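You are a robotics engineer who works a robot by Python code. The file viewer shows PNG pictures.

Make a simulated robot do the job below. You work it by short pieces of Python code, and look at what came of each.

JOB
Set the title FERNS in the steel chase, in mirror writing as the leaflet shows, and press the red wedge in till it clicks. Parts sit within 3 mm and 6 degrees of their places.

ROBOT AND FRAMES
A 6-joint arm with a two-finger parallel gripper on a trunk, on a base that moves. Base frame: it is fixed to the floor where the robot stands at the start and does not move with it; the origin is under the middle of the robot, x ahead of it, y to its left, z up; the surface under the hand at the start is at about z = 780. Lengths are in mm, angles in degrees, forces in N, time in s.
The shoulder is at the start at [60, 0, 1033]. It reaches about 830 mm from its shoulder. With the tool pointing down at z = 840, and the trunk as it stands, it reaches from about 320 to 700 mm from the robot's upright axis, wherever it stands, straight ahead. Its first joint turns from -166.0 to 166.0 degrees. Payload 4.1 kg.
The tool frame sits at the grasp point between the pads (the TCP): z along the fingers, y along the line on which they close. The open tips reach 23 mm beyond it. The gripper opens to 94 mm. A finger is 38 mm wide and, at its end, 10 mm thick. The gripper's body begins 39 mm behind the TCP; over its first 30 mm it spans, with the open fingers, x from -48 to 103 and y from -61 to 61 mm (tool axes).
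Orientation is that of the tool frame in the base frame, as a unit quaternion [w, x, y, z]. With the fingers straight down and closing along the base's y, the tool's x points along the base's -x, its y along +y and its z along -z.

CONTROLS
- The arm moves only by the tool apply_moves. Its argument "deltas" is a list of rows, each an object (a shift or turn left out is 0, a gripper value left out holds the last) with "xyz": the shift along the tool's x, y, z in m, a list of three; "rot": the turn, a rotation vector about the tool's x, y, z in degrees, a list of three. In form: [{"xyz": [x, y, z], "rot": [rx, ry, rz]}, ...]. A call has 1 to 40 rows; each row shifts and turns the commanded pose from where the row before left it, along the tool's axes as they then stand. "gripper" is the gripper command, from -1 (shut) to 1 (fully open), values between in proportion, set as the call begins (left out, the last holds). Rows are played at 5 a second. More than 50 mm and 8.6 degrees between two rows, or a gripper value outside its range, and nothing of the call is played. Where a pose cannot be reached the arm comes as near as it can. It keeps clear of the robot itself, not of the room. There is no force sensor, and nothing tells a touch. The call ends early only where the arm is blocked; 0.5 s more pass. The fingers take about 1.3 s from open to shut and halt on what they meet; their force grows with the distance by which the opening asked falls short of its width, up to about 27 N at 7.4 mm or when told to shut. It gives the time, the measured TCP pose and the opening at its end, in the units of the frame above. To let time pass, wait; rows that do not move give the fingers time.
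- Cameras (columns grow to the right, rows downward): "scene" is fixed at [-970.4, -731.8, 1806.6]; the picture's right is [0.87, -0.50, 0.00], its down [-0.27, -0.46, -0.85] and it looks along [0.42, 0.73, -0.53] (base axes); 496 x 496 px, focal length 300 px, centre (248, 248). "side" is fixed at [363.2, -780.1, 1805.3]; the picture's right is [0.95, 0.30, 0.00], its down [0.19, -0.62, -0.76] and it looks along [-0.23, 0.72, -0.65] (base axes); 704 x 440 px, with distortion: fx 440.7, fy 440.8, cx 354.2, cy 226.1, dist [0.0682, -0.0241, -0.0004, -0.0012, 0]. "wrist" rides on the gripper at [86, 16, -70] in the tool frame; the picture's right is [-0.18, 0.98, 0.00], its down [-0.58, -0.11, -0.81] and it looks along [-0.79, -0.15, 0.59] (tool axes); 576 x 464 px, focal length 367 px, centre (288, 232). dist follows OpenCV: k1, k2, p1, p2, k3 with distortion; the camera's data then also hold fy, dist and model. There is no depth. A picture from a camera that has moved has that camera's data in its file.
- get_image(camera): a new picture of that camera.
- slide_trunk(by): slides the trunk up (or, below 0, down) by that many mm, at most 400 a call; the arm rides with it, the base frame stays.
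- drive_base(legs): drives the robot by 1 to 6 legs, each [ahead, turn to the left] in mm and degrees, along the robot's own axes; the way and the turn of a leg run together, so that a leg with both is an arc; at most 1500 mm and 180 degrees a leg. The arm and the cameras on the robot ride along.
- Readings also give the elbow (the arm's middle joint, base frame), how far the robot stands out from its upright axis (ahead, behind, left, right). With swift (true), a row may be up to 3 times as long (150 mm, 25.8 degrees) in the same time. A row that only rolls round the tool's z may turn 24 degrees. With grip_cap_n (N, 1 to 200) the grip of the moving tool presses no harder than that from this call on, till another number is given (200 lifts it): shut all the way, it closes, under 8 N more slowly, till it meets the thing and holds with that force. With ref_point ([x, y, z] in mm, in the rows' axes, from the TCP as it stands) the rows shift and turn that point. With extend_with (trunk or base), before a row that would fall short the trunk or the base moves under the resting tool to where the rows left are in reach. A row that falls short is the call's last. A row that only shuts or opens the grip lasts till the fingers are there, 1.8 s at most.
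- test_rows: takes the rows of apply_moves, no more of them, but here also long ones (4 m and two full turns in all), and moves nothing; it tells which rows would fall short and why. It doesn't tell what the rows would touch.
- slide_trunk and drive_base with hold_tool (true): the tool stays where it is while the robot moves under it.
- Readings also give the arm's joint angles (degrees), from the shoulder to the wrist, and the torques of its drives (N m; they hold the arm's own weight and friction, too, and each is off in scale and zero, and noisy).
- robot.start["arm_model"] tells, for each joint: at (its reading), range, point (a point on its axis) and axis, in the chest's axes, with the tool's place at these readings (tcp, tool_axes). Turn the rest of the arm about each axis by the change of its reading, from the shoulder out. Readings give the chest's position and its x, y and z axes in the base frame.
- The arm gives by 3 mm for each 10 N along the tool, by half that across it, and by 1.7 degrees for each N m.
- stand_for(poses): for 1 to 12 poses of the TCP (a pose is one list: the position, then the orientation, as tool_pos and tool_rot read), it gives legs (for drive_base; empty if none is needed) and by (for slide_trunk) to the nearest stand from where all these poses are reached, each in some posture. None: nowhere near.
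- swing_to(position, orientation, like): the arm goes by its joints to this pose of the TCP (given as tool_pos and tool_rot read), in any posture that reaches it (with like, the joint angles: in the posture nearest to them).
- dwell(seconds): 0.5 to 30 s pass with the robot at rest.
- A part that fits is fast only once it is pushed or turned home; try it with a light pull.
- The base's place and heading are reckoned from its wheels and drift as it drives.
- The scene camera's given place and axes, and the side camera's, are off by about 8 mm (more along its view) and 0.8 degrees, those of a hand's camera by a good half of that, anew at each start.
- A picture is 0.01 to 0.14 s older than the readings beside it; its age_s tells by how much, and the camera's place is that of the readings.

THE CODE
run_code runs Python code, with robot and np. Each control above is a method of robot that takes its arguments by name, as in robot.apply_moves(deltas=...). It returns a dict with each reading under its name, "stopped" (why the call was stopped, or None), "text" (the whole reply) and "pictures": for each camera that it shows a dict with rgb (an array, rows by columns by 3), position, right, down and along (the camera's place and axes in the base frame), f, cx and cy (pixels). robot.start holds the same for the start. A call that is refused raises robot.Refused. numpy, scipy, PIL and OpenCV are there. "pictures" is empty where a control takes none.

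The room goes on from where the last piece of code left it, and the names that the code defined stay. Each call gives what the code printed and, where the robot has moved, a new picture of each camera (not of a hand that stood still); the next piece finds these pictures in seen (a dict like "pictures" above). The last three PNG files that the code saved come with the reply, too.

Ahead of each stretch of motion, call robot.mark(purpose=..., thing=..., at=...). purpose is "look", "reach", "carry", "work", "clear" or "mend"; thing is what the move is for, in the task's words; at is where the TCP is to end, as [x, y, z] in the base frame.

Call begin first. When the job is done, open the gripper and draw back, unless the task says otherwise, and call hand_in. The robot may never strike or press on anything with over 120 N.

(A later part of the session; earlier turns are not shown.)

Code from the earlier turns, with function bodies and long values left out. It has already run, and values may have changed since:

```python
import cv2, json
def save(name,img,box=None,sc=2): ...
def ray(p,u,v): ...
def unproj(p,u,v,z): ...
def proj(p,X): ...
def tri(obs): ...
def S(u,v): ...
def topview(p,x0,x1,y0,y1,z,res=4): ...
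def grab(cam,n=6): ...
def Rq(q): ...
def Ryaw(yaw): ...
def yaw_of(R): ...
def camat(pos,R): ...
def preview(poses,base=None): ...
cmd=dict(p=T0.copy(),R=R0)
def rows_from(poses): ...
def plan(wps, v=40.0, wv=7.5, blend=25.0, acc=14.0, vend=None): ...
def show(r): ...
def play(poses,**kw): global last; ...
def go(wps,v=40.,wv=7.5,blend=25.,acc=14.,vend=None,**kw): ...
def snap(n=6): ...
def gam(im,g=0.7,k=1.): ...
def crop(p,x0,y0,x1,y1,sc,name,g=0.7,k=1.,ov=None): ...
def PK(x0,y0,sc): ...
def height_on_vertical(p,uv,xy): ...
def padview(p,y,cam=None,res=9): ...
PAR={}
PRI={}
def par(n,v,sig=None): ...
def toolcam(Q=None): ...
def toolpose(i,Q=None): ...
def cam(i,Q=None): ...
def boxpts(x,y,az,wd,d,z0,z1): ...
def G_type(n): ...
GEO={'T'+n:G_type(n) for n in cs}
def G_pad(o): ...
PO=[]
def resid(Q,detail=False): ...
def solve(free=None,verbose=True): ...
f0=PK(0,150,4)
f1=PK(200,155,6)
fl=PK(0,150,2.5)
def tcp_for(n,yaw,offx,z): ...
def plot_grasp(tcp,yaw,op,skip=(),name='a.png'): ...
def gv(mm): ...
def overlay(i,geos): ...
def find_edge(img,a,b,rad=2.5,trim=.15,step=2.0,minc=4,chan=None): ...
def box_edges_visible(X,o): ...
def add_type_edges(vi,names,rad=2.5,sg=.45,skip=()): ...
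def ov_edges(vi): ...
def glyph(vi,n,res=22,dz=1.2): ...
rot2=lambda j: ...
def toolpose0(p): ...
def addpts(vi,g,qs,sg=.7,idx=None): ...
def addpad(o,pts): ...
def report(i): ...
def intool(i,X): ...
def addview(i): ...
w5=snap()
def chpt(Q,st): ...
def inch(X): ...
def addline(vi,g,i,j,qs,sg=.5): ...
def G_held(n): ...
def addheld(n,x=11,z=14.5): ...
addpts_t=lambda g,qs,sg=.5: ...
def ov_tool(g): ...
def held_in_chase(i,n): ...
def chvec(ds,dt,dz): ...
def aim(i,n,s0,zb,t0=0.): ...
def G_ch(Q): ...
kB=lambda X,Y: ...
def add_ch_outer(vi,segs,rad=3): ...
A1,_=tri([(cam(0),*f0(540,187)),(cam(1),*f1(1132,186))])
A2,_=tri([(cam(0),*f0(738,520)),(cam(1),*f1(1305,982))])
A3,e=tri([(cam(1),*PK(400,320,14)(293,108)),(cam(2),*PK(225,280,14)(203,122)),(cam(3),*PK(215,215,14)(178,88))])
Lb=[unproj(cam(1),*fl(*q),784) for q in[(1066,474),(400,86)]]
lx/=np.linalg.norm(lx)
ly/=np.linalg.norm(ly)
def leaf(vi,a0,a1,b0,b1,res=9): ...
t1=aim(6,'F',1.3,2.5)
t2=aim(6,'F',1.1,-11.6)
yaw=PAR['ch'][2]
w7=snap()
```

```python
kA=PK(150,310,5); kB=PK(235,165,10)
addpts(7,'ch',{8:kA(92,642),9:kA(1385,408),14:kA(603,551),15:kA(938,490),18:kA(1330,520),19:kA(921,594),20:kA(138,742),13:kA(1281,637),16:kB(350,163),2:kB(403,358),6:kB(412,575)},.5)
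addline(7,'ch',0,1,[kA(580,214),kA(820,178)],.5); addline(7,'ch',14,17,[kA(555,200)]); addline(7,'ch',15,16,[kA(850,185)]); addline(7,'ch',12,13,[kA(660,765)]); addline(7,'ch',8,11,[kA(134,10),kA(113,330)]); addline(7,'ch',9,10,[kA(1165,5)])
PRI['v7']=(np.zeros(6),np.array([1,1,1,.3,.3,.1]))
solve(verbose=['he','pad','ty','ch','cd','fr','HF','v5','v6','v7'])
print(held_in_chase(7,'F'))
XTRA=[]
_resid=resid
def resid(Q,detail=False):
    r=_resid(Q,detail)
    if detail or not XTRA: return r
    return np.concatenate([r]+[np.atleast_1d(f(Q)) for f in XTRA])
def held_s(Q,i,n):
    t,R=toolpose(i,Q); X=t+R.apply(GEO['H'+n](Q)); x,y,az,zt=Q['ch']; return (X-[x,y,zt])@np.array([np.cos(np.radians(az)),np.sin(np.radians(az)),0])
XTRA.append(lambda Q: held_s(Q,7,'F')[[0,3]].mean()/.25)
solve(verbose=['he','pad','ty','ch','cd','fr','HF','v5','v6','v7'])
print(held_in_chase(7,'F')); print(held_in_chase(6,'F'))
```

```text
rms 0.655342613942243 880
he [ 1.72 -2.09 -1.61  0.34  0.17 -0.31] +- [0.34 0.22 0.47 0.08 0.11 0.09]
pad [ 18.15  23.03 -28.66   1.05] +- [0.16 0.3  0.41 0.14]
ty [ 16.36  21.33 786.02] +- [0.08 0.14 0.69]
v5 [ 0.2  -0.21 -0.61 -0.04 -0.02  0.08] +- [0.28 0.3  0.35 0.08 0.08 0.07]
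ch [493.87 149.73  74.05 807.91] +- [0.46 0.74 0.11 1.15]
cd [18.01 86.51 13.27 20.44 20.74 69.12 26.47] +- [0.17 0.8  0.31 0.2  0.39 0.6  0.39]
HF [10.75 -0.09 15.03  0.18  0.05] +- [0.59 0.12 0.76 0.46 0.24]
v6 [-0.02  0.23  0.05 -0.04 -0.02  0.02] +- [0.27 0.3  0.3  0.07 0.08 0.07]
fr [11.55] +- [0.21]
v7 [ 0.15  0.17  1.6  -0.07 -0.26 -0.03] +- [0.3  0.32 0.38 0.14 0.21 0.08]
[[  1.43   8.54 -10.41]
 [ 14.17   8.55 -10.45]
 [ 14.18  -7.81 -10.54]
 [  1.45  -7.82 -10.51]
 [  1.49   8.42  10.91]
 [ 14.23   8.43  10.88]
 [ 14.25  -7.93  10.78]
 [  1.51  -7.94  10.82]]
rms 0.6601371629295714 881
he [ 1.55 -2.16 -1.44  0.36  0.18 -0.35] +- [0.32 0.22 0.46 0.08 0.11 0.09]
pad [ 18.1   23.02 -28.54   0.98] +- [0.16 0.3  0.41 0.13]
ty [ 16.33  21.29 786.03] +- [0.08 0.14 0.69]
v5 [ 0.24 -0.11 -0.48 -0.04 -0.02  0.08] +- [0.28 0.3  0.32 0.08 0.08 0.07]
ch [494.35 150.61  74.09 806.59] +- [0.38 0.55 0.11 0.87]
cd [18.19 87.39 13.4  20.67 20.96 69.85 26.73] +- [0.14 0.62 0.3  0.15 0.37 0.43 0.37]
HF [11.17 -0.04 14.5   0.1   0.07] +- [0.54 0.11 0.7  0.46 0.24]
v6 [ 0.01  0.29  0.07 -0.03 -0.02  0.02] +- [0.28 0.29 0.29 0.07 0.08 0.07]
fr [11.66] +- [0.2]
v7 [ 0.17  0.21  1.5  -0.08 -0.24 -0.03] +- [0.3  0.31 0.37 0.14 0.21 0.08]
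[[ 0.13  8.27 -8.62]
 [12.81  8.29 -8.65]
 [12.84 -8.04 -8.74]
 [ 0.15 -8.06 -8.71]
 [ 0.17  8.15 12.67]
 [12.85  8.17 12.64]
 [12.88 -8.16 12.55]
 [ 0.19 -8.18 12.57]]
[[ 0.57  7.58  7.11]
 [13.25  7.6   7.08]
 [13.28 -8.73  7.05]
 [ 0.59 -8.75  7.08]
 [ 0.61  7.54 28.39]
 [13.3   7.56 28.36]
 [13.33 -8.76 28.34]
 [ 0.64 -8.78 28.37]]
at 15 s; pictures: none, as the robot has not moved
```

```python
XTRA.clear()
robot.mark(purpose='clear',thing='type F',at=[float(x) for x in cmd['p']+[0,0,50]])
r=play([(cmd['p'],cmd['R'])]*3,gripper=gv(27))
w8=snap(); addview(8)
crop(w8,160,160,420,464,3.5,'a.png',ov=overlay(8,['ch'])+ov_tool('HF'))
crop(w8,150,270,430,464,5,'b.png',g=.6)
```

```text
t 16.0 pos [498.9, 167.1, 831.5] yaw 74.15 rot [0.003, -0.603, 0.798, 0.0] open 26.9 stop None | cmd [498.94 167.44 832.2 ] 74.03
  q [-20.9, 40.0, 0.0, 100.9, -0.1, 38.9, -53.2] tau [-0.62, -16.41, -0.34, -5.64, -0.02, 0.05, 0.05] chest [0.4, -0.3, 1032.0]
snap 8
at 16 s; pictures: scene, wrist, side, a.png, b.png
```

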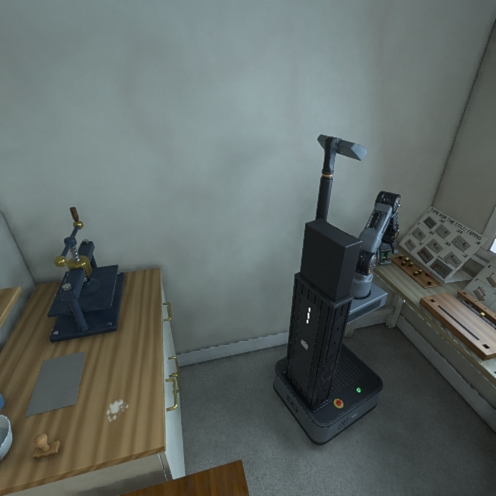

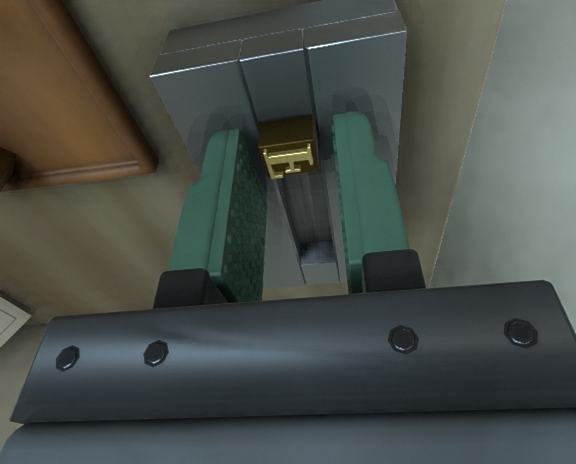

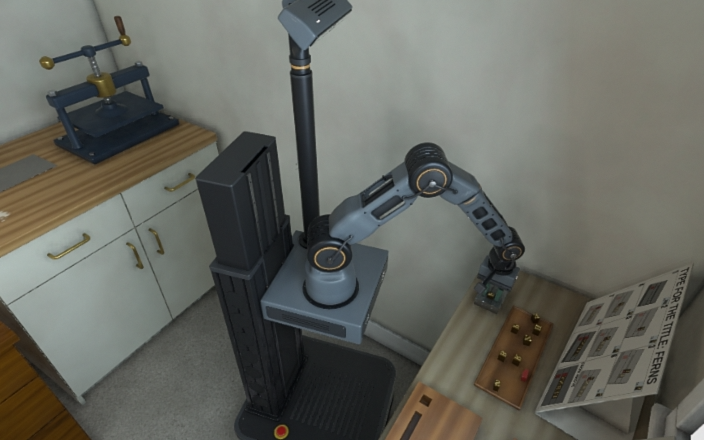

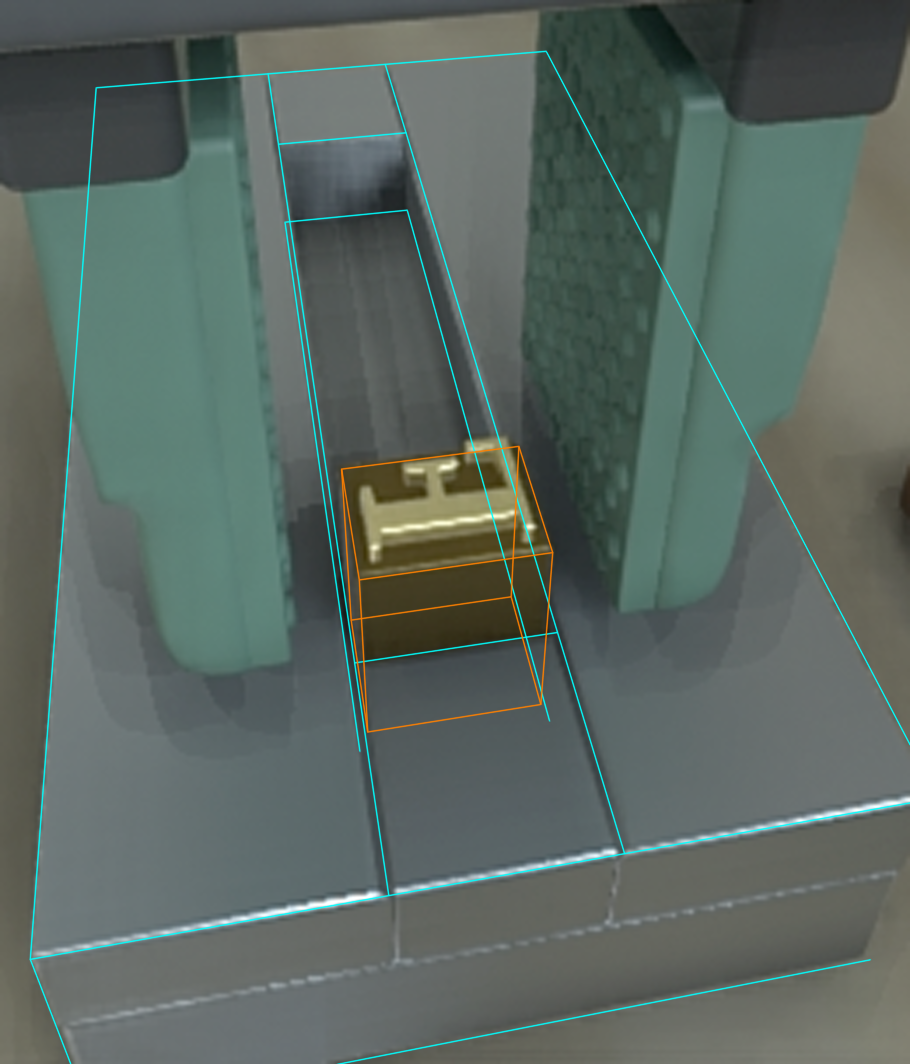

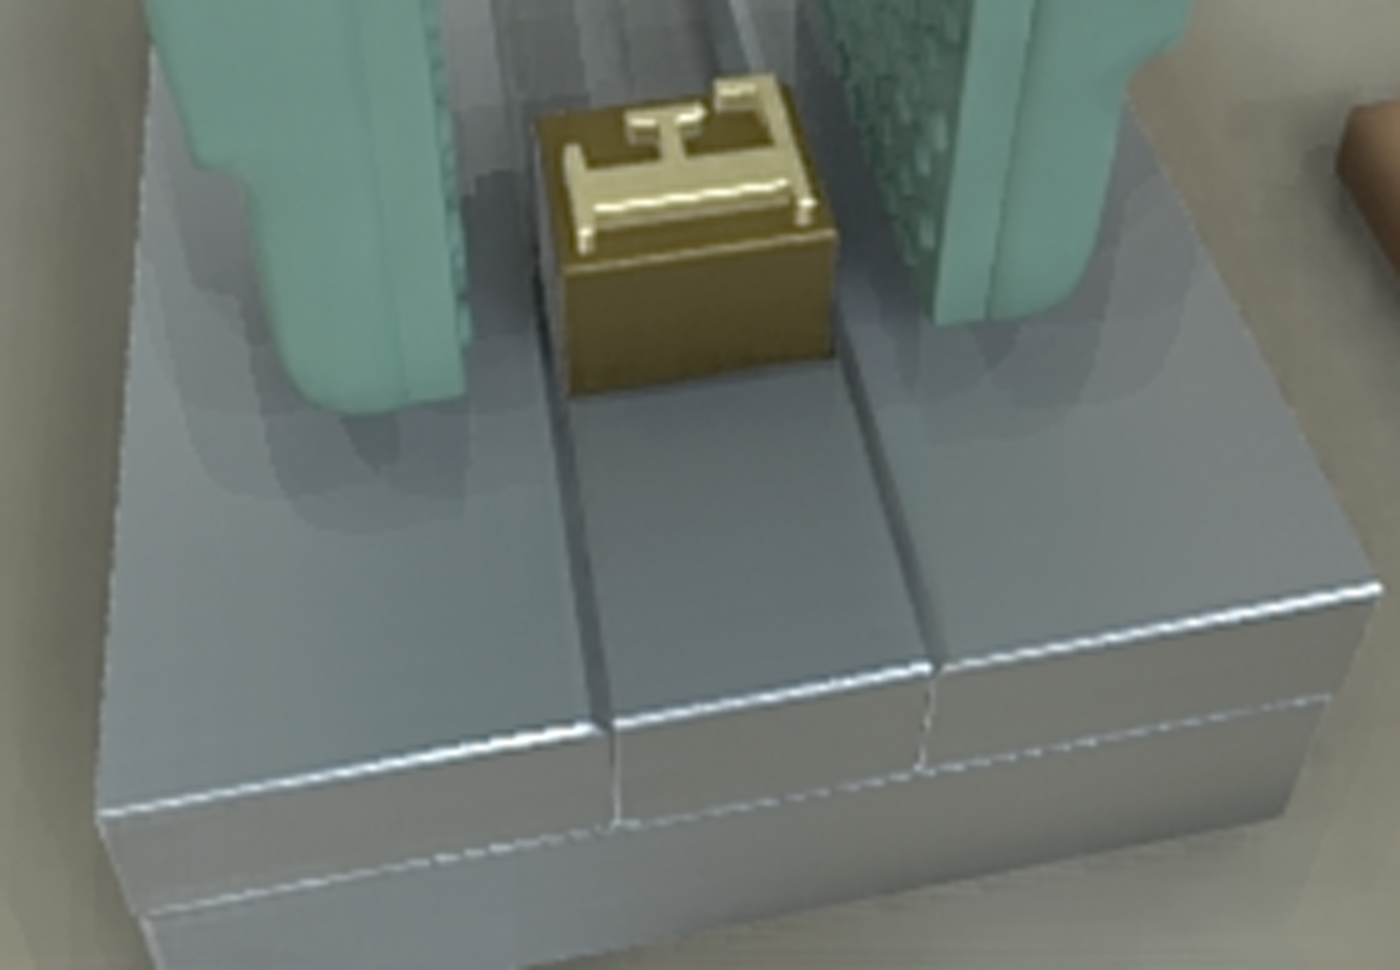

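```python
kA=PK(150,270,5); kF=PK(160,160,3.5)
addpts(8,'ch',{8:kA(99,817),9:kA(1383,587),14:kA(606,727),15:kA(937,665),18:kA(1333,695),19:kA(922,771),20:kA(142,917),13:kA(1284,812)},.5)
addline(8,'ch',0,1,[kA(580,394),kA(820,358)],.5); addline(8,'ch',14,17,[kA(556,380)]); addline(8,'ch',15,16,[kA(852,362)]); addline(8,'ch',12,13,[kA(540,966)]); addline(8,'ch',8,11,[kA(145,130),kA(120,480)]); addline(8,'ch',9,10,[kA(1135,105)])
par('sd',[11.8],[.6])
def G_set(n):
    def f(Q):
        s_,t_,a=Q['P'+n]; wd=Q['T'+n][3]; d,h=Q['ty'][:2]; z0=-Q['sd'][0]; ca,sa=np.cos(np.radians(a)),np.sin(np.radians(a))
        return chpt(Q,[[s_+ca*i*wd/2-sa*j*d/2,t_+sa*i*wd/2+ca*j*d/2,zz] for zz in(z0,z0+h) for i,j in((-1,1),(1,1),(1,-1),(-1,-1))])
    return f
def addset(n,s_): par('P'+n,[s_,0,0],[3,1,3]); GEO['P'+n]=G_set(n)
addset('F',7.2)
addpts(8,'PF',{7:kA(562,270),4:kA(838,232),6:kA(535,120)},.5); addline(8,'PF',3,7,[kA(570,390)]); addline(8,'PF',0,4,[kA(833,350)]); addline(8,'PF',4,5,[kA(793,92)],.7)
addpad(26.9,{0:kA(464,396),3:kA(935,324)})
solve(verbose=['he','pad','ty','ch','cd','fr','sd','HF','PF','TF','v5','v6','v7','v8','TE','TH'])
print(held_in_chase(7,'F')); print(inch(GEO['PF'](PAR)))
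yE=PAR['TE'][2]+90-360; tE=tcp_for('E',yE,11,822); print(tE,yE)
save('a.png',np.hstack([plot_grasp(tE,yE,28,'F',None),cv2.resize(glyph(1,'E'),(900,900))]),None,.7)
crop(w5,480,280,576,400,8,'b.png',ov=overlay(5,['TE','TH']))
```

```text
rms 0.6701435218179451 927
he [ 1.63 -2.03 -1.79  0.34  0.25 -0.28] +- [0.31 0.2  0.45 0.07 0.1  0.09]
pad [ 18.14  23.03 -28.74   1.07] +- [0.15 0.3  0.4  0.12]
ty [ 16.41  21.42 785.76] +- [0.08 0.14 0.68]
TF [ 566.84 -108.64 -131.31   12.66] +- [0.41 0.31 0.39 0.14]
TE [621.83 126.69 118.78  15.57] +- [0.81 0.75 1.56 1.38]
TH [626.04  86.27 -17.27  18.23] +- [0.63 0.5  1.04 0.5 ]
v5 [ 0.27 -0.04 -0.93 -0.03 -0.03  0.1 ] +- [0.24 0.27 0.37 0.08 0.08 0.08]
ch [493.84 149.7   74.05 807.87] +- [0.37 0.58 0.11 0.9 ]
cd [17.97 86.26 13.24 20.34 20.66 68.98 26.53] +- [0.14 0.67 0.3  0.16 0.37 0.48 0.31]
HF [10.75 -0.08 15.02  0.14  0.04] +- [0.58 0.12 0.75 0.46 0.24]
v6 [ 0.05  0.38 -0.23 -0.03 -0.02  0.03] +- [0.24 0.26 0.28 0.07 0.08 0.06]
fr [11.56] +- [0.17]
v7 [ 0.22  0.32  1.27 -0.04 -0.28 -0.02] +- [0.26 0.28 0.34 0.14 0.2  0.08]
v8 [-0.17 -0.42  0.38 -0.02 -0.02 -0.02] +- [0.24 0.27 0.32 0.09 0.08 0.07]
sd [11.45] +- [0.57]
PF [ 7.45  0.07 -0.58] +- [0.49 0.13 0.62]
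[[  1.73   8.61 -10.8 ]
 [ 14.39   8.62 -10.82]
 [ 14.4   -7.78 -10.91]
 [  1.74  -7.79 -10.89]
 [  1.77   8.49  10.63]
 [ 14.43   8.5   10.6 ]
 [ 14.44  -7.9   10.51]
 [  1.78  -7.91  10.53]]
[[  1.2    8.33 -11.45]
 [ 13.86   8.21 -11.45]
 [ 13.69  -8.2  -11.45]
 [  1.03  -8.07 -11.45]
 [  1.2    8.33   9.97]
 [ 13.86   8.21   9.97]
 [ 13.69  -8.2    9.97]
 [  1.03  -8.07   9.97]]
[612.19 121.39 822.  ] -151.2168166176124
at 16 s; pictures: a.png, b.png
```

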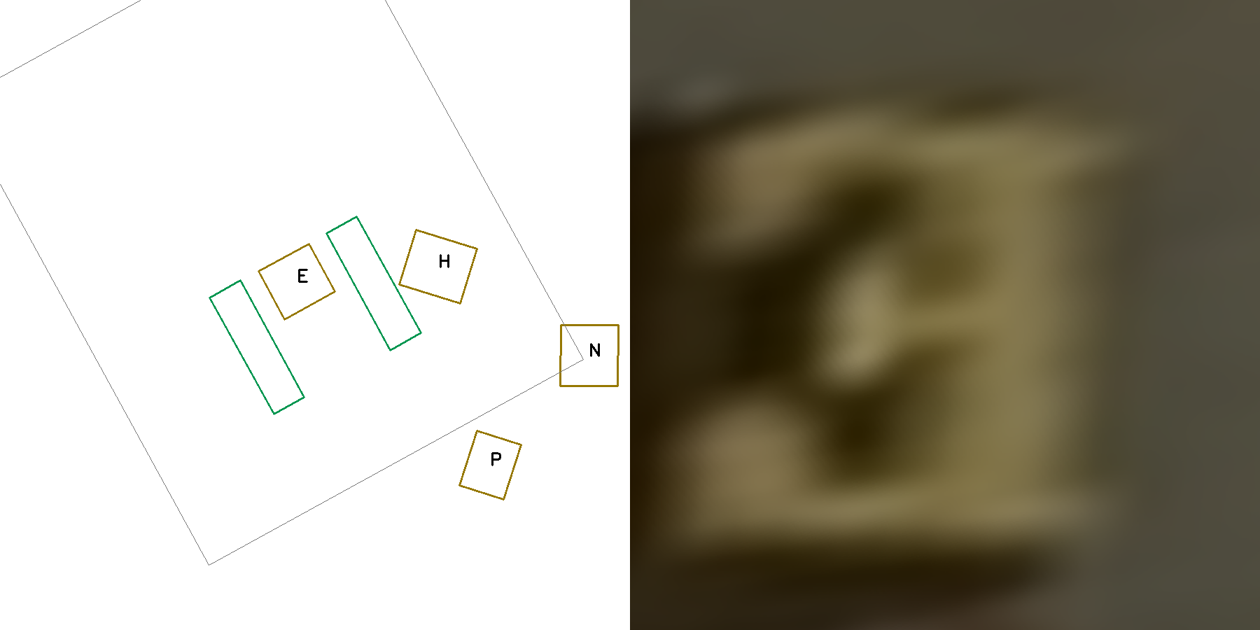

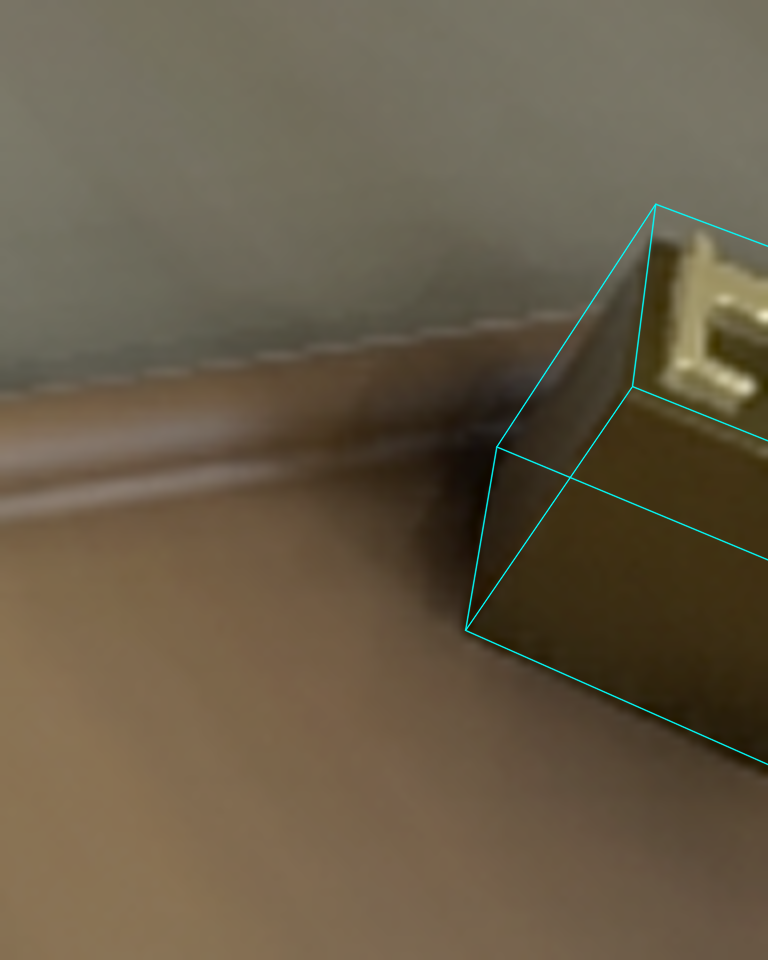

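```python
def yaw_cont(R,ref): 
    y=yaw_of(R); return y+360*round((ref-y)/360)
cmd['yaw']=yaw_of(cmd['R'])
def plan(wps,v=40.,wv=7.5,blend=25.,acc=14.,vend=None):
    W=np.array([[*cmd['p'],yaw_cont(cmd['R'],cmd['yaw'])]]+[list(x) for x in wps],float)
    sc=np.array([1,1,1,v/wv]); Q=W*sc
    L=lambda d: np.maximum(np.linalg.norm(d[...,:3],axis=-1),np.abs(d[...,3]))
    pl=[Q[0]]
    for i in range(1,len(Q)-1):
        a,b=Q[i-1]-Q[i],Q[i+1]-Q[i]
        bl=blend[i-1] if np.ndim(blend) else blend
        A=Q[i]+a*min(.5,bl/max(L(a),1e-6)); B=Q[i]+b*min(.5,bl/max(L(b),1e-6))
        for t in np.linspace(0,1,12): pl.append((1-t)**2*A+2*t*(1-t)*Q[i]+t*t*B)
    pl.append(Q[-1]); pl=np.array(pl)
    sl=np.r_[0,np.cumsum(L(np.diff(pl,axis=0))+1e-9)]; T=sl[-1]
    ss=np.linspace(0,T,2001); mid=(ss[1:]+ss[:-1])/2
    vel=np.minimum(v,np.minimum(np.sqrt(2*acc*mid),np.sqrt(2*(vend or acc)*(T-mid))))
    tt=np.r_[0,np.cumsum(np.diff(ss)/vel)]; n=max(1,int(np.ceil(tt[-1])))
    sq=np.interp(np.linspace(0,tt[-1],n+1)[1:],tt,ss)
    X=np.stack([np.interp(sq,sl,pl[:,k]) for k in range(4)],-1)/sc
    return [(x[:3],Ryaw(x[3])) for x in X]
def go(wps,v=40.,wv=7.5,blend=25.,acc=14.,vend=None,**kw):
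    r=play(plan(wps,v,wv,blend,acc,vend),**kw); cmd['yaw']=wps[-1][3]; return r
PAR['TE'][3]=14
tE=tcp_for('E',yE,12.5,862); p=cmd['p']
wps=[[p[0],p[1],885,74],[tE[0]-3,tE[1]+1,892,yE+4],[*tE,yE]]
print(robot.test_rows(deltas=rows_from(plan(wps,wv=15,blend=[25,20])))['text'])
robot.mark(purpose='reach',thing='type E',at=[float(tE[0]),float(tE[1]),822])
try: r=go(wps,wv=15,blend=[25,20],gripper=gv(24))
except robot.Refused as e: print('refused',e)
else:
    w9=snap(); addview(9)
    crop(w9,130,280,460,464,4,'a.png',ov=overlay(9,['TE','TH']))
```

```text
every row is in reach
refused row 4 steps farther than a row can; nothing moved
at 16 s; pictures: scene, wrist, side
```

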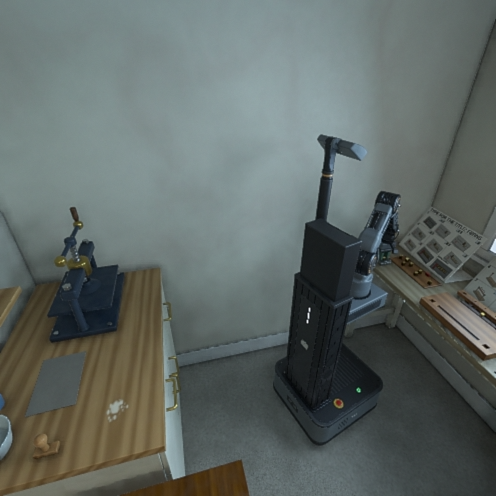

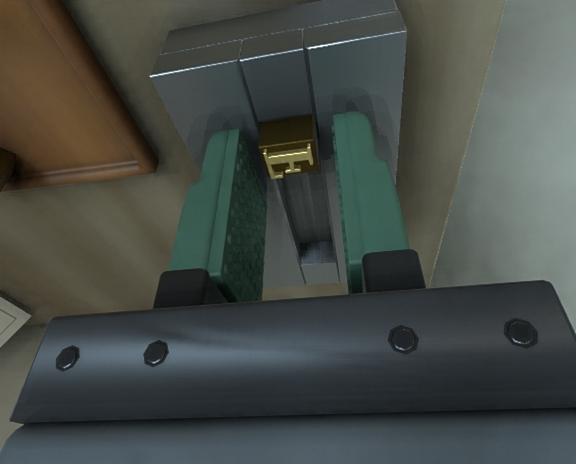

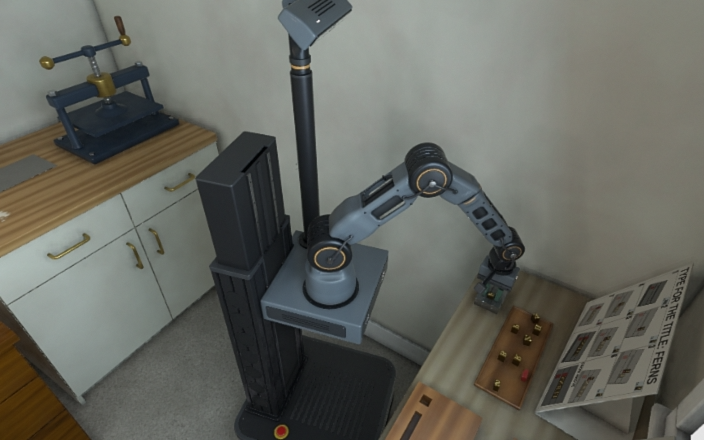

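```python
print(len(plan(wps,wv=8.4,blend=[25,20])))
r=go(wps,wv=8.4,blend=[25,20],gripper=gv(23.6))
w9=snap(); addview(9)
crop(w9,130,280,460,464,4,'a.png',ov=overlay(9,['TE','TH']))
```

```text
31
t 22.7 pos [612.8, 120.6, 863.0] yaw -151.04 rot [0.0, 0.968, 0.25, -0.001] open 24.0 stop None | cmd [610.87 120.67 862.  ] -151.22
  q [-12.3, 51.4, 0.0, 72.8, 0.0, 55.8, 163.4] tau [-0.48, -18.88, -0.12, -7.3, 0.04, -0.06, -0.04] chest [0.4, -0.4, 1032.0]
snap 9
at 23 s; pictures: scene, wrist, side, a.png
```

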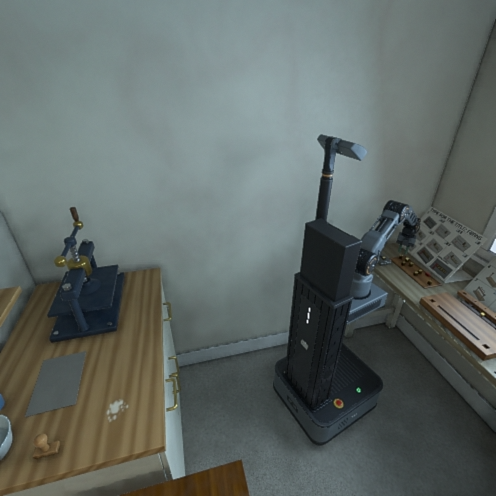

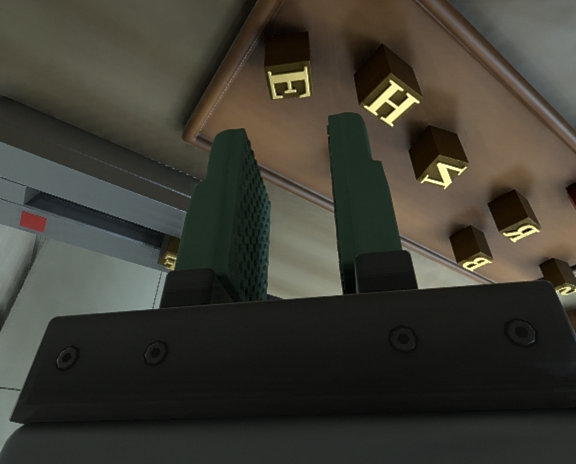

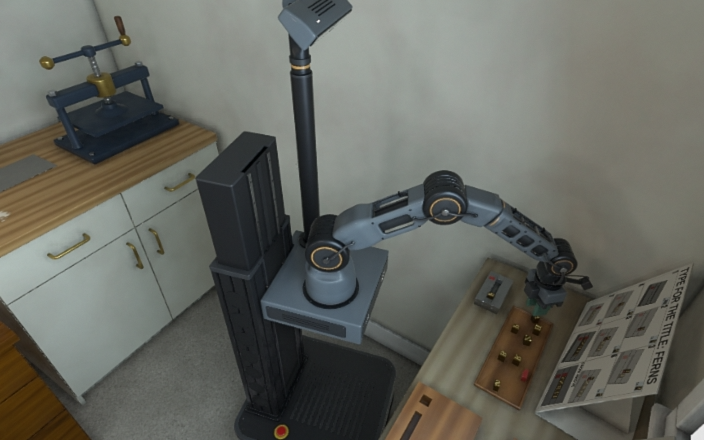

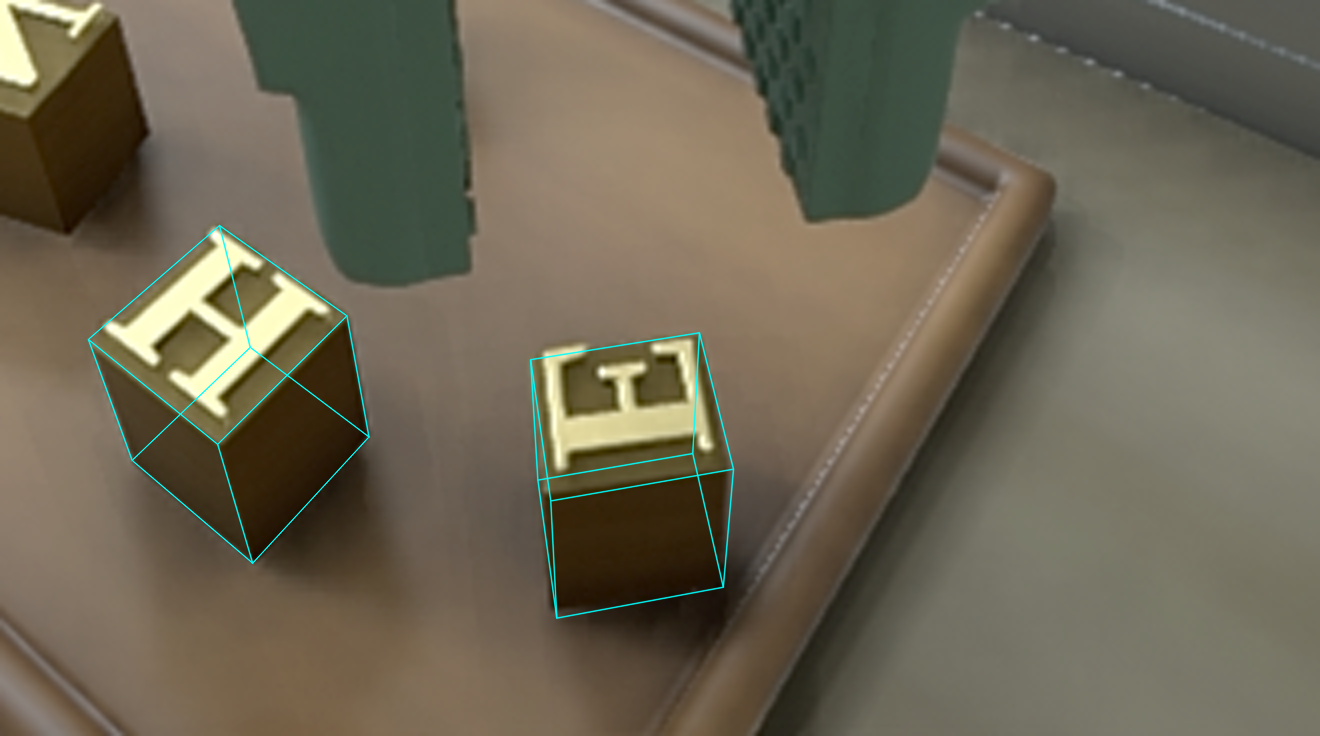

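```python
add_type_edges(9,'EHNRB',rad=3.5)
solve(verbose=False); add_type_edges(9,'EHNRB',rad=2)
solve(verbose=['he','pad','ty','ch','TE','TH','TN','TR','TB','v9'])
save('a.png',np.hstack([crop(w9,250,350,330,445,8,None,ov=overlay(9,['TE'])+ov_edges(9)),crop(w9,250,350,330,445,8,None)]),None,1)
crop(w9,0,160,240,360,5,'b.png',ov=overlay(9,['TN','TR','TB','TS'])+ov_edges(9))
crop(w9,380,180,576,300,7,'c.png',g=.55,ov=overlay(9,['ch','PF']))
```

```text
rms 0.6765274306052836 1151
he [ 1.75 -2.14 -1.82  0.3   0.23 -0.32] +- [0.29 0.19 0.44 0.07 0.09 0.08]
pad [ 18.17  23.03 -28.77   1.08] +- [0.15 0.3  0.39 0.12]
ty [ 16.49  21.41 785.53] +- [0.05 0.1  0.53]
TR [576.48 -28.14 -19.47  16.28] +- [0.27 0.23 0.36 0.2 ]
TB [540.31 -28.05 -17.1   15.09] +- [0.26 0.23 0.45 0.19]
TE [621.23 126.09 117.72  14.15] +- [0.33 0.31 0.69 0.34]
TH [626.02  86.13 -16.87  18.11] +- [0.29 0.28 0.31 0.18]
TN [600.52  43.02 -90.87  17.14] +- [0.26 0.25 0.32 0.11]
ch [493.88 149.8   74.08 807.62] +- [0.34 0.57 0.1  0.86]
v9 [ 0.35 -0.    0.64 -0.12  0.01  0.11] +- [0.34 0.3  0.35 0.09 0.07 0.07]
at 23 s; pictures: a.png, b.png, c.png
```

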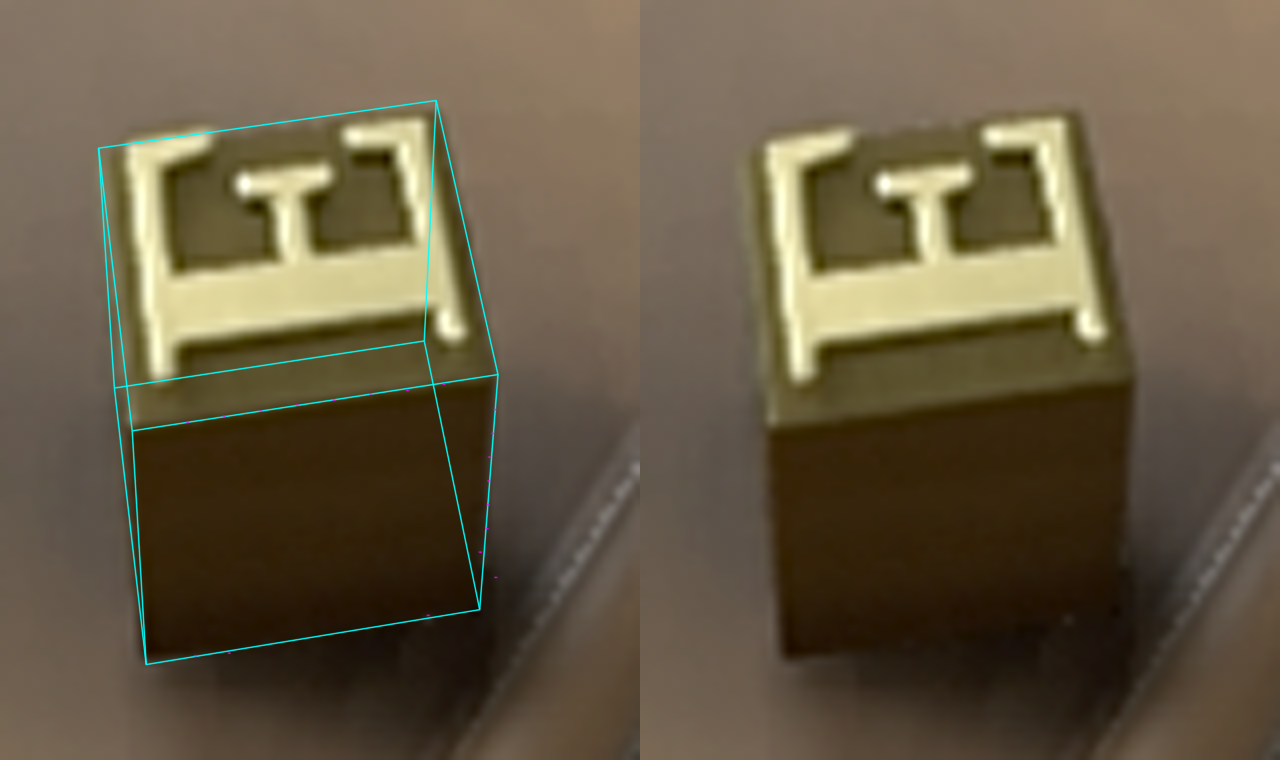

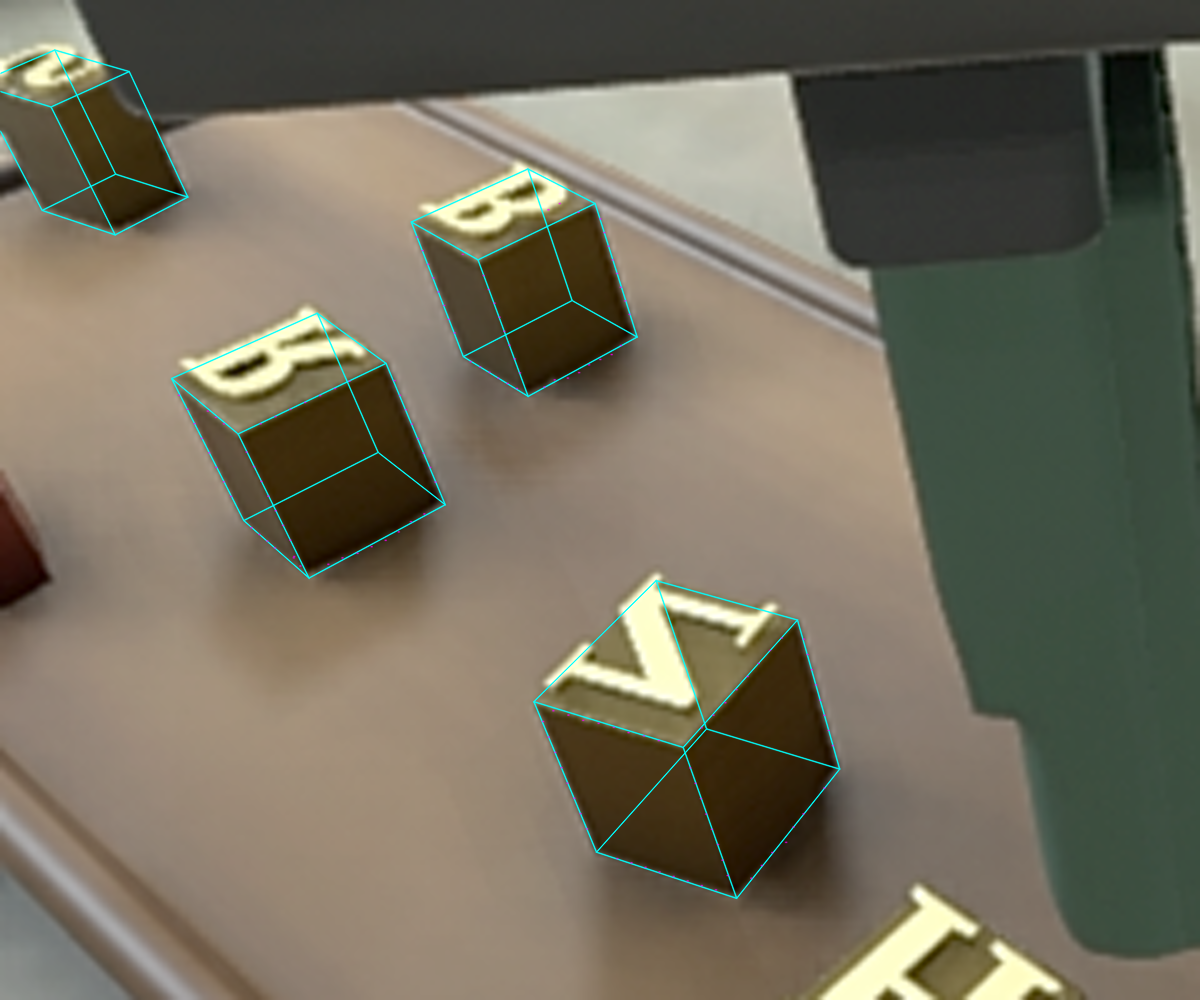

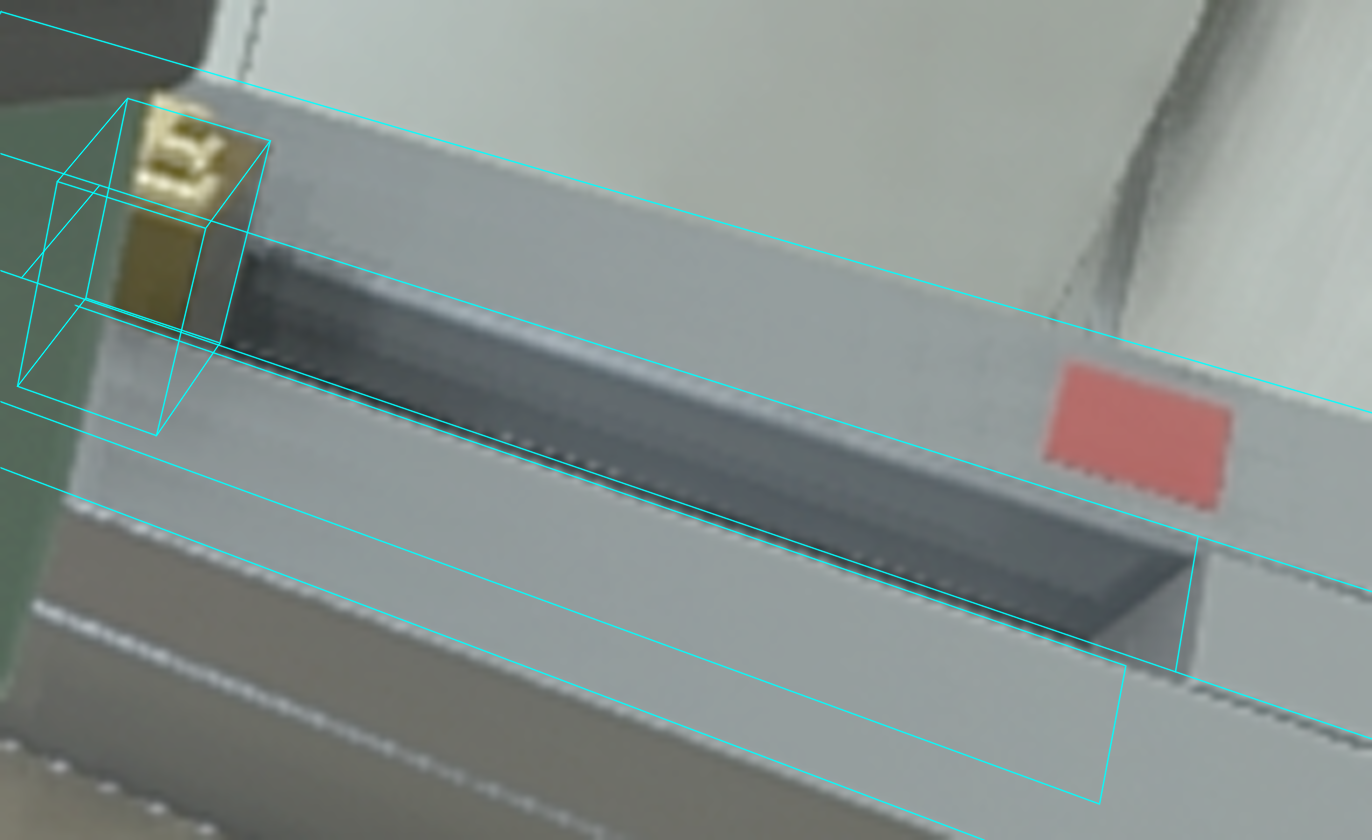

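```python
def G_ch(Q):
    sw,L,dp,e0,e1,W,H=Q['cd']; a=sw/2;b=W/2; fr=Q['fr'][0]
    return chpt(Q,[(0,-a,0),(0,a,0),(L,a,0),(L,-a,0),(0,-a,-dp),(0,a,-dp),(L,a,-dp),(L,-a,-dp),(-e0,-b,0),(-e0,b,0),(L+e1,b,0),(L+e1,-b,0),(-e0,-b,-H),(-e0,b,-H),(-e0,-a,0),(-e0,a,0),(L+e1,a,0),(L+e1,-a,0),(-e0,b,-fr),(-e0,a,-fr),(-e0,-b,-fr),(L+e1,b,-fr),(L+e1,b,-H)])
GEO['ch']=G_ch
kA=PK(380,180,7)
addpts(9,'ch',{3:kA(1204,548),2:kA(1184,680)},.6)
addline(9,'ch',14,17,[kA(1370,595)]); addline(9,'ch',15,16,[kA(1370,746),kA(240,347),kA(1090,645)]); addline(9,'ch',9,10,[kA(80,508),kA(950,836)]); addline(9,'ch',8,11,[kA(300,103),kA(1370,416)])
addline(9,'ch',18,21,[kA(40,605),kA(610,836)]); addline(9,'ch',13,22,[kA(10,745),kA(210,832)],.8)
addpts(9,'PF',{5:kA(198,227),6:kA(268,143)},1.)
def nearest(vi,g,qs,sg=.5,cand=None):
    uv=proj(cam(vi),GEO[g](PAR)); cand=list(cand if cand is not None else range(len(uv)))
    for q in qs:
        j=cand[np.argmin(np.linalg.norm(uv[cand]-q,axis=1))]; PO.append((vi,g,j,np.array(q),sg))
kB=PK(250,350,8); nearest(9,'TE',[kB(103,150),kB(438,107),kB(130,430),kB(495,378)],.5,range(4,8)); nearest(9,'TE',[kB(145,660)],.5,range(4))
solve(verbose=['he','pad','ty','ch','cd','fr','sd','PF','HF','TE','TF','v9','v5','v6','v7','v8'])
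def grasp_target(vi,n,yaw,nearx=19.3,depth=8.3):
    # commanded TCP for the grip, from the pose fitted in view vi
    t=tcp_for(n,yaw,nearx-PAR['T'+n][3]/2,PAR['ty'][1:].sum()-depth+23)
    return t-.5*PAR['v%d'%vi][:3]
yE=PAR['TE'][2]+90-360; tE=grasp_target(9,'E',yE); print(tE,yE)
plot_grasp(tE,yE,24,'F')
```

```text
rms 0.680155315199448 1181
he [ 1.76 -2.13 -1.78  0.3   0.21 -0.32] +- [0.26 0.18 0.41 0.06 0.08 0.08]
pad [ 18.17  23.03 -28.75   1.08] +- [0.14 0.3  0.38 0.11]
ty [ 16.48  21.41 785.49] +- [0.05 0.09 0.51]
TF [ 566.88 -108.71 -131.35   12.66] +- [0.31 0.25 0.39 0.14]
TE [621.28 126.16 117.17  13.93] +- [0.28 0.27 0.4  0.15]
v5 [ 0.28 -0.03 -0.83 -0.03 -0.03  0.09] +- [0.23 0.25 0.32 0.07 0.08 0.07]
ch [493.99 150.01  74.07 807.33] +- [0.21 0.26 0.1  0.46]
cd [18.05 86.91 13.36 20.47 20.74 69.35 26.63] +- [0.09 0.32 0.28 0.1  0.34 0.21 0.23]
HF [10.68 -0.1  15.14  0.18  0.03] +- [0.55 0.12 0.73 0.46 0.23]
v6 [ 0.04  0.39 -0.2  -0.02 -0.03  0.03] +- [0.22 0.25 0.26 0.07 0.08 0.06]
fr [11.53] +- [0.13]
v7 [ 0.2   0.35  1.23 -0.04 -0.29 -0.03] +- [0.24 0.26 0.31 0.14 0.2  0.07]
v8 [-0.17 -0.4   0.32 -0.02 -0.03 -0.02] +- [0.22 0.25 0.28 0.09 0.08 0.07]
sd [11.18] +- [0.32]
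PF [ 7.26  0.06 -0.45] +- [0.29 0.11 0.6 ]
v9 [ 0.34 -0.03  0.66 -0.09  0.    0.13] +- [0.34 0.28 0.27 0.07 0.07 0.06]
[610.13 120.55 821.27] -152.82730441400545
at 23 s; pictures: a.png
```

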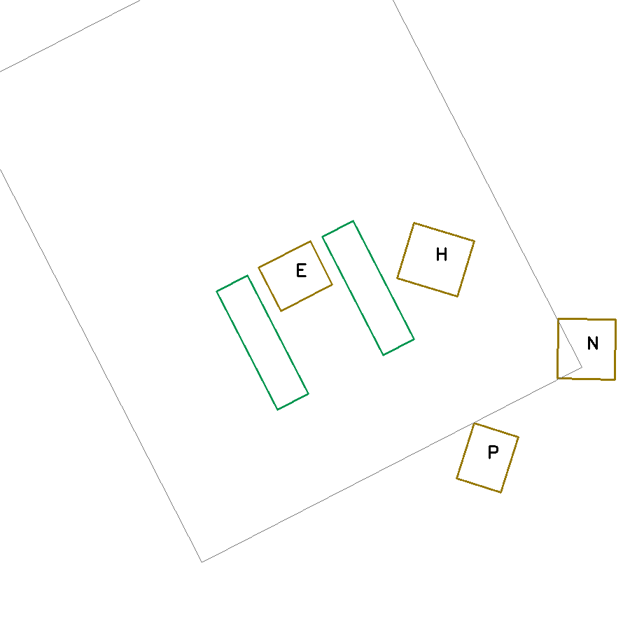

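```python
tE[2]=821.1
r=go([[tE[0],tE[1],842,yE],[*tE,yE]],v=18,acc=8,vend=6,blend=8)
r=play([(cmd['p'],cmd['R'])]*4,gripper=-1,grip_cap_n=15)
w10=snap(); addview(10); addheld('E',12.3,15)
crop(w10,130,220,430,420,4,'a.png',ov=overlay(10,['TH'])+ov_tool('HE'))
```

```text
t 24.0 pos [611.3, 119.7, 822.8] yaw -152.82 rot [0.0, 0.972, 0.235, -0.001] open 24.0 stop None | cmd [610.13 120.55 821.1 ] -152.83
  q [-12.3, 55.4, 0.0, 72.9, 0.0, 51.9, 165.1] tau [-0.85, -20.2, -0.36, -6.37, -0.02, -0.08, 0.0] chest [0.4, -0.3, 1032.0]
t 25.8 pos [610.9, 119.2, 822.7] yaw -152.82 rot [0.0, 0.972, 0.235, -0.001] open 15.9 stop None | cmd [610.13 120.55 821.1 ] -152.83
  q [-12.3, 55.3, 0.0, 73.1, 0.0, 51.7, 165.1] tau [-0.41, -19.54, -0.36, -6.69, -0.03, -0.01, 0.04] chest [0.4, -0.3, 1032.0]
snap 10
at 26 s; pictures: scene, wrist, side, a.png
```

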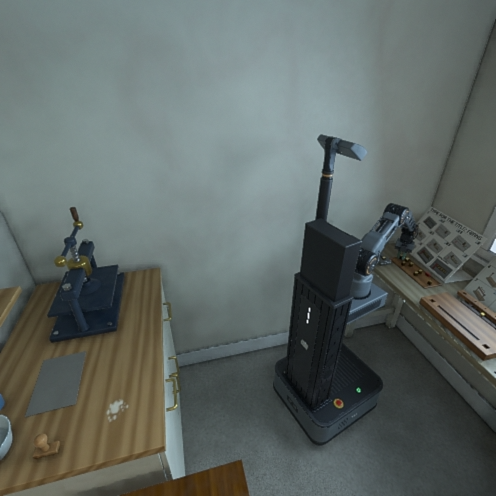

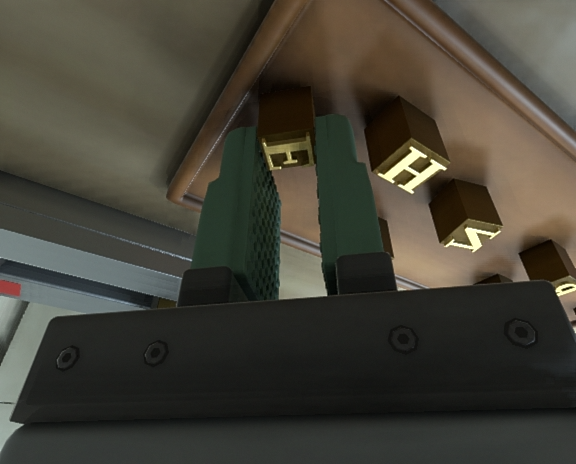

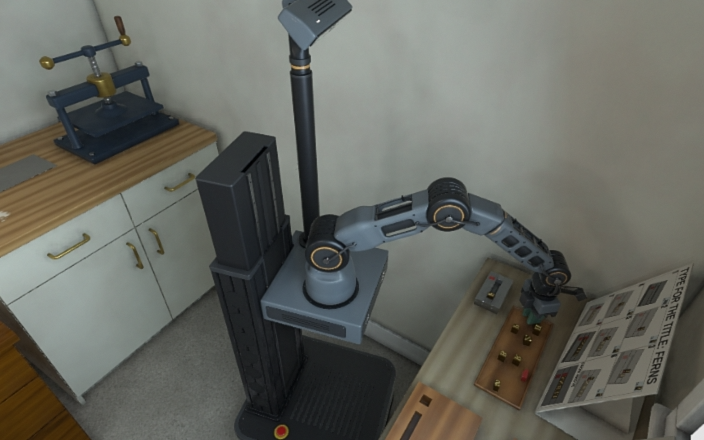

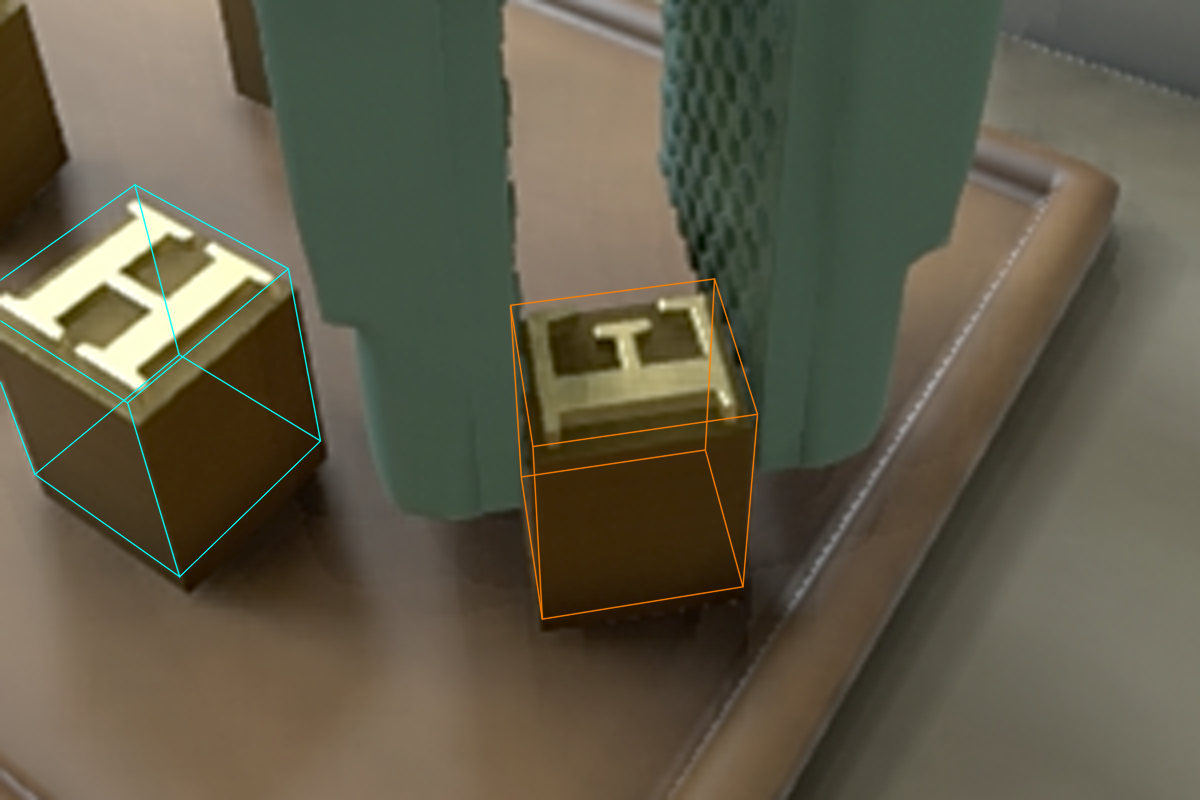

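```python
PRI['v10']=(np.r_[.5*(w10['tp']-w10['cp']),0,0,0],np.array([.7,.7,.7,.1,.1,.1]))
PAR['v10'][2]=1.4
add_type_edges(10,'HN',rad=3.5); solve(['v10'],verbose=False); add_type_edges(10,'HN',rad=2); solve(['v10'])
print(intool(10,GEO['TE'](PAR)))
X=intool(10,GEO['TE'](PAR)); PAR['HE'][0]=X[:,0].mean(); PAR['HE'][2]=X[4:,2].mean()
def hover_for(n,s_near,zb):
    # TCP that puts the held type's near face at s_near and its foot zb above the chase's top
    R=Ryaw(PAR['ch'][2]); B=GEO['H'+n](PAR); ref=B[[0,3]].mean(0)
    return chpt(PAR,[s_near,0,zb])[0]-R.apply(ref)
h=hover_for('E',15.0,17); print(h); yaw=PAR['ch'][2]; p=cmd['p']
robot.mark(purpose='carry',thing='type E',at=[float(h[0]),float(h[1]),835])
r=go([[p[0],p[1],880,yE],[h[0]+2,h[1],890,yaw-3],[*h,yaw]],wv=8.4,blend=[22,18],vend=8)
w11=snap(); addview(11)
crop(w11,160,200,420,464,4,'a.png',ov=overlay(11,['ch','PF'])+ov_tool('HE'))
```

```text
rms 0.6656973668887546 1293
v10 [-0.4  -0.96  2.   -0.11 -0.02  0.05] +- [0.14 0.12 0.22 0.1  0.09 0.04]
[[20.27 -8.88 37.58]
 [ 6.33 -8.89 37.58]
 [ 6.32  7.6  37.62]
 [20.25  7.61 37.61]
 [20.25 -8.83 16.17]
 [ 6.32 -8.85 16.18]
 [ 6.31  7.64 16.21]
 [20.24  7.65 16.2 ]]
[503.66 183.91 861.92]
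t 32.9 pos [504.1, 185.0, 864.0] yaw 74.22 rot [-0.001, -0.603, 0.797, 0.0] open 15.9 stop None | cmd [503.66 183.91 861.92] 74.07
  q [-22.6, 37.8, 0.0, 98.1, 0.0, 44.0, -51.7] tau [-0.9, -17.4, -0.02, -5.87, -0.04, -0.02, 0.06] chest [0.5, -0.3, 1032.0]
snap 11
at 33 s; pictures: scene, wrist, side, a.png
```

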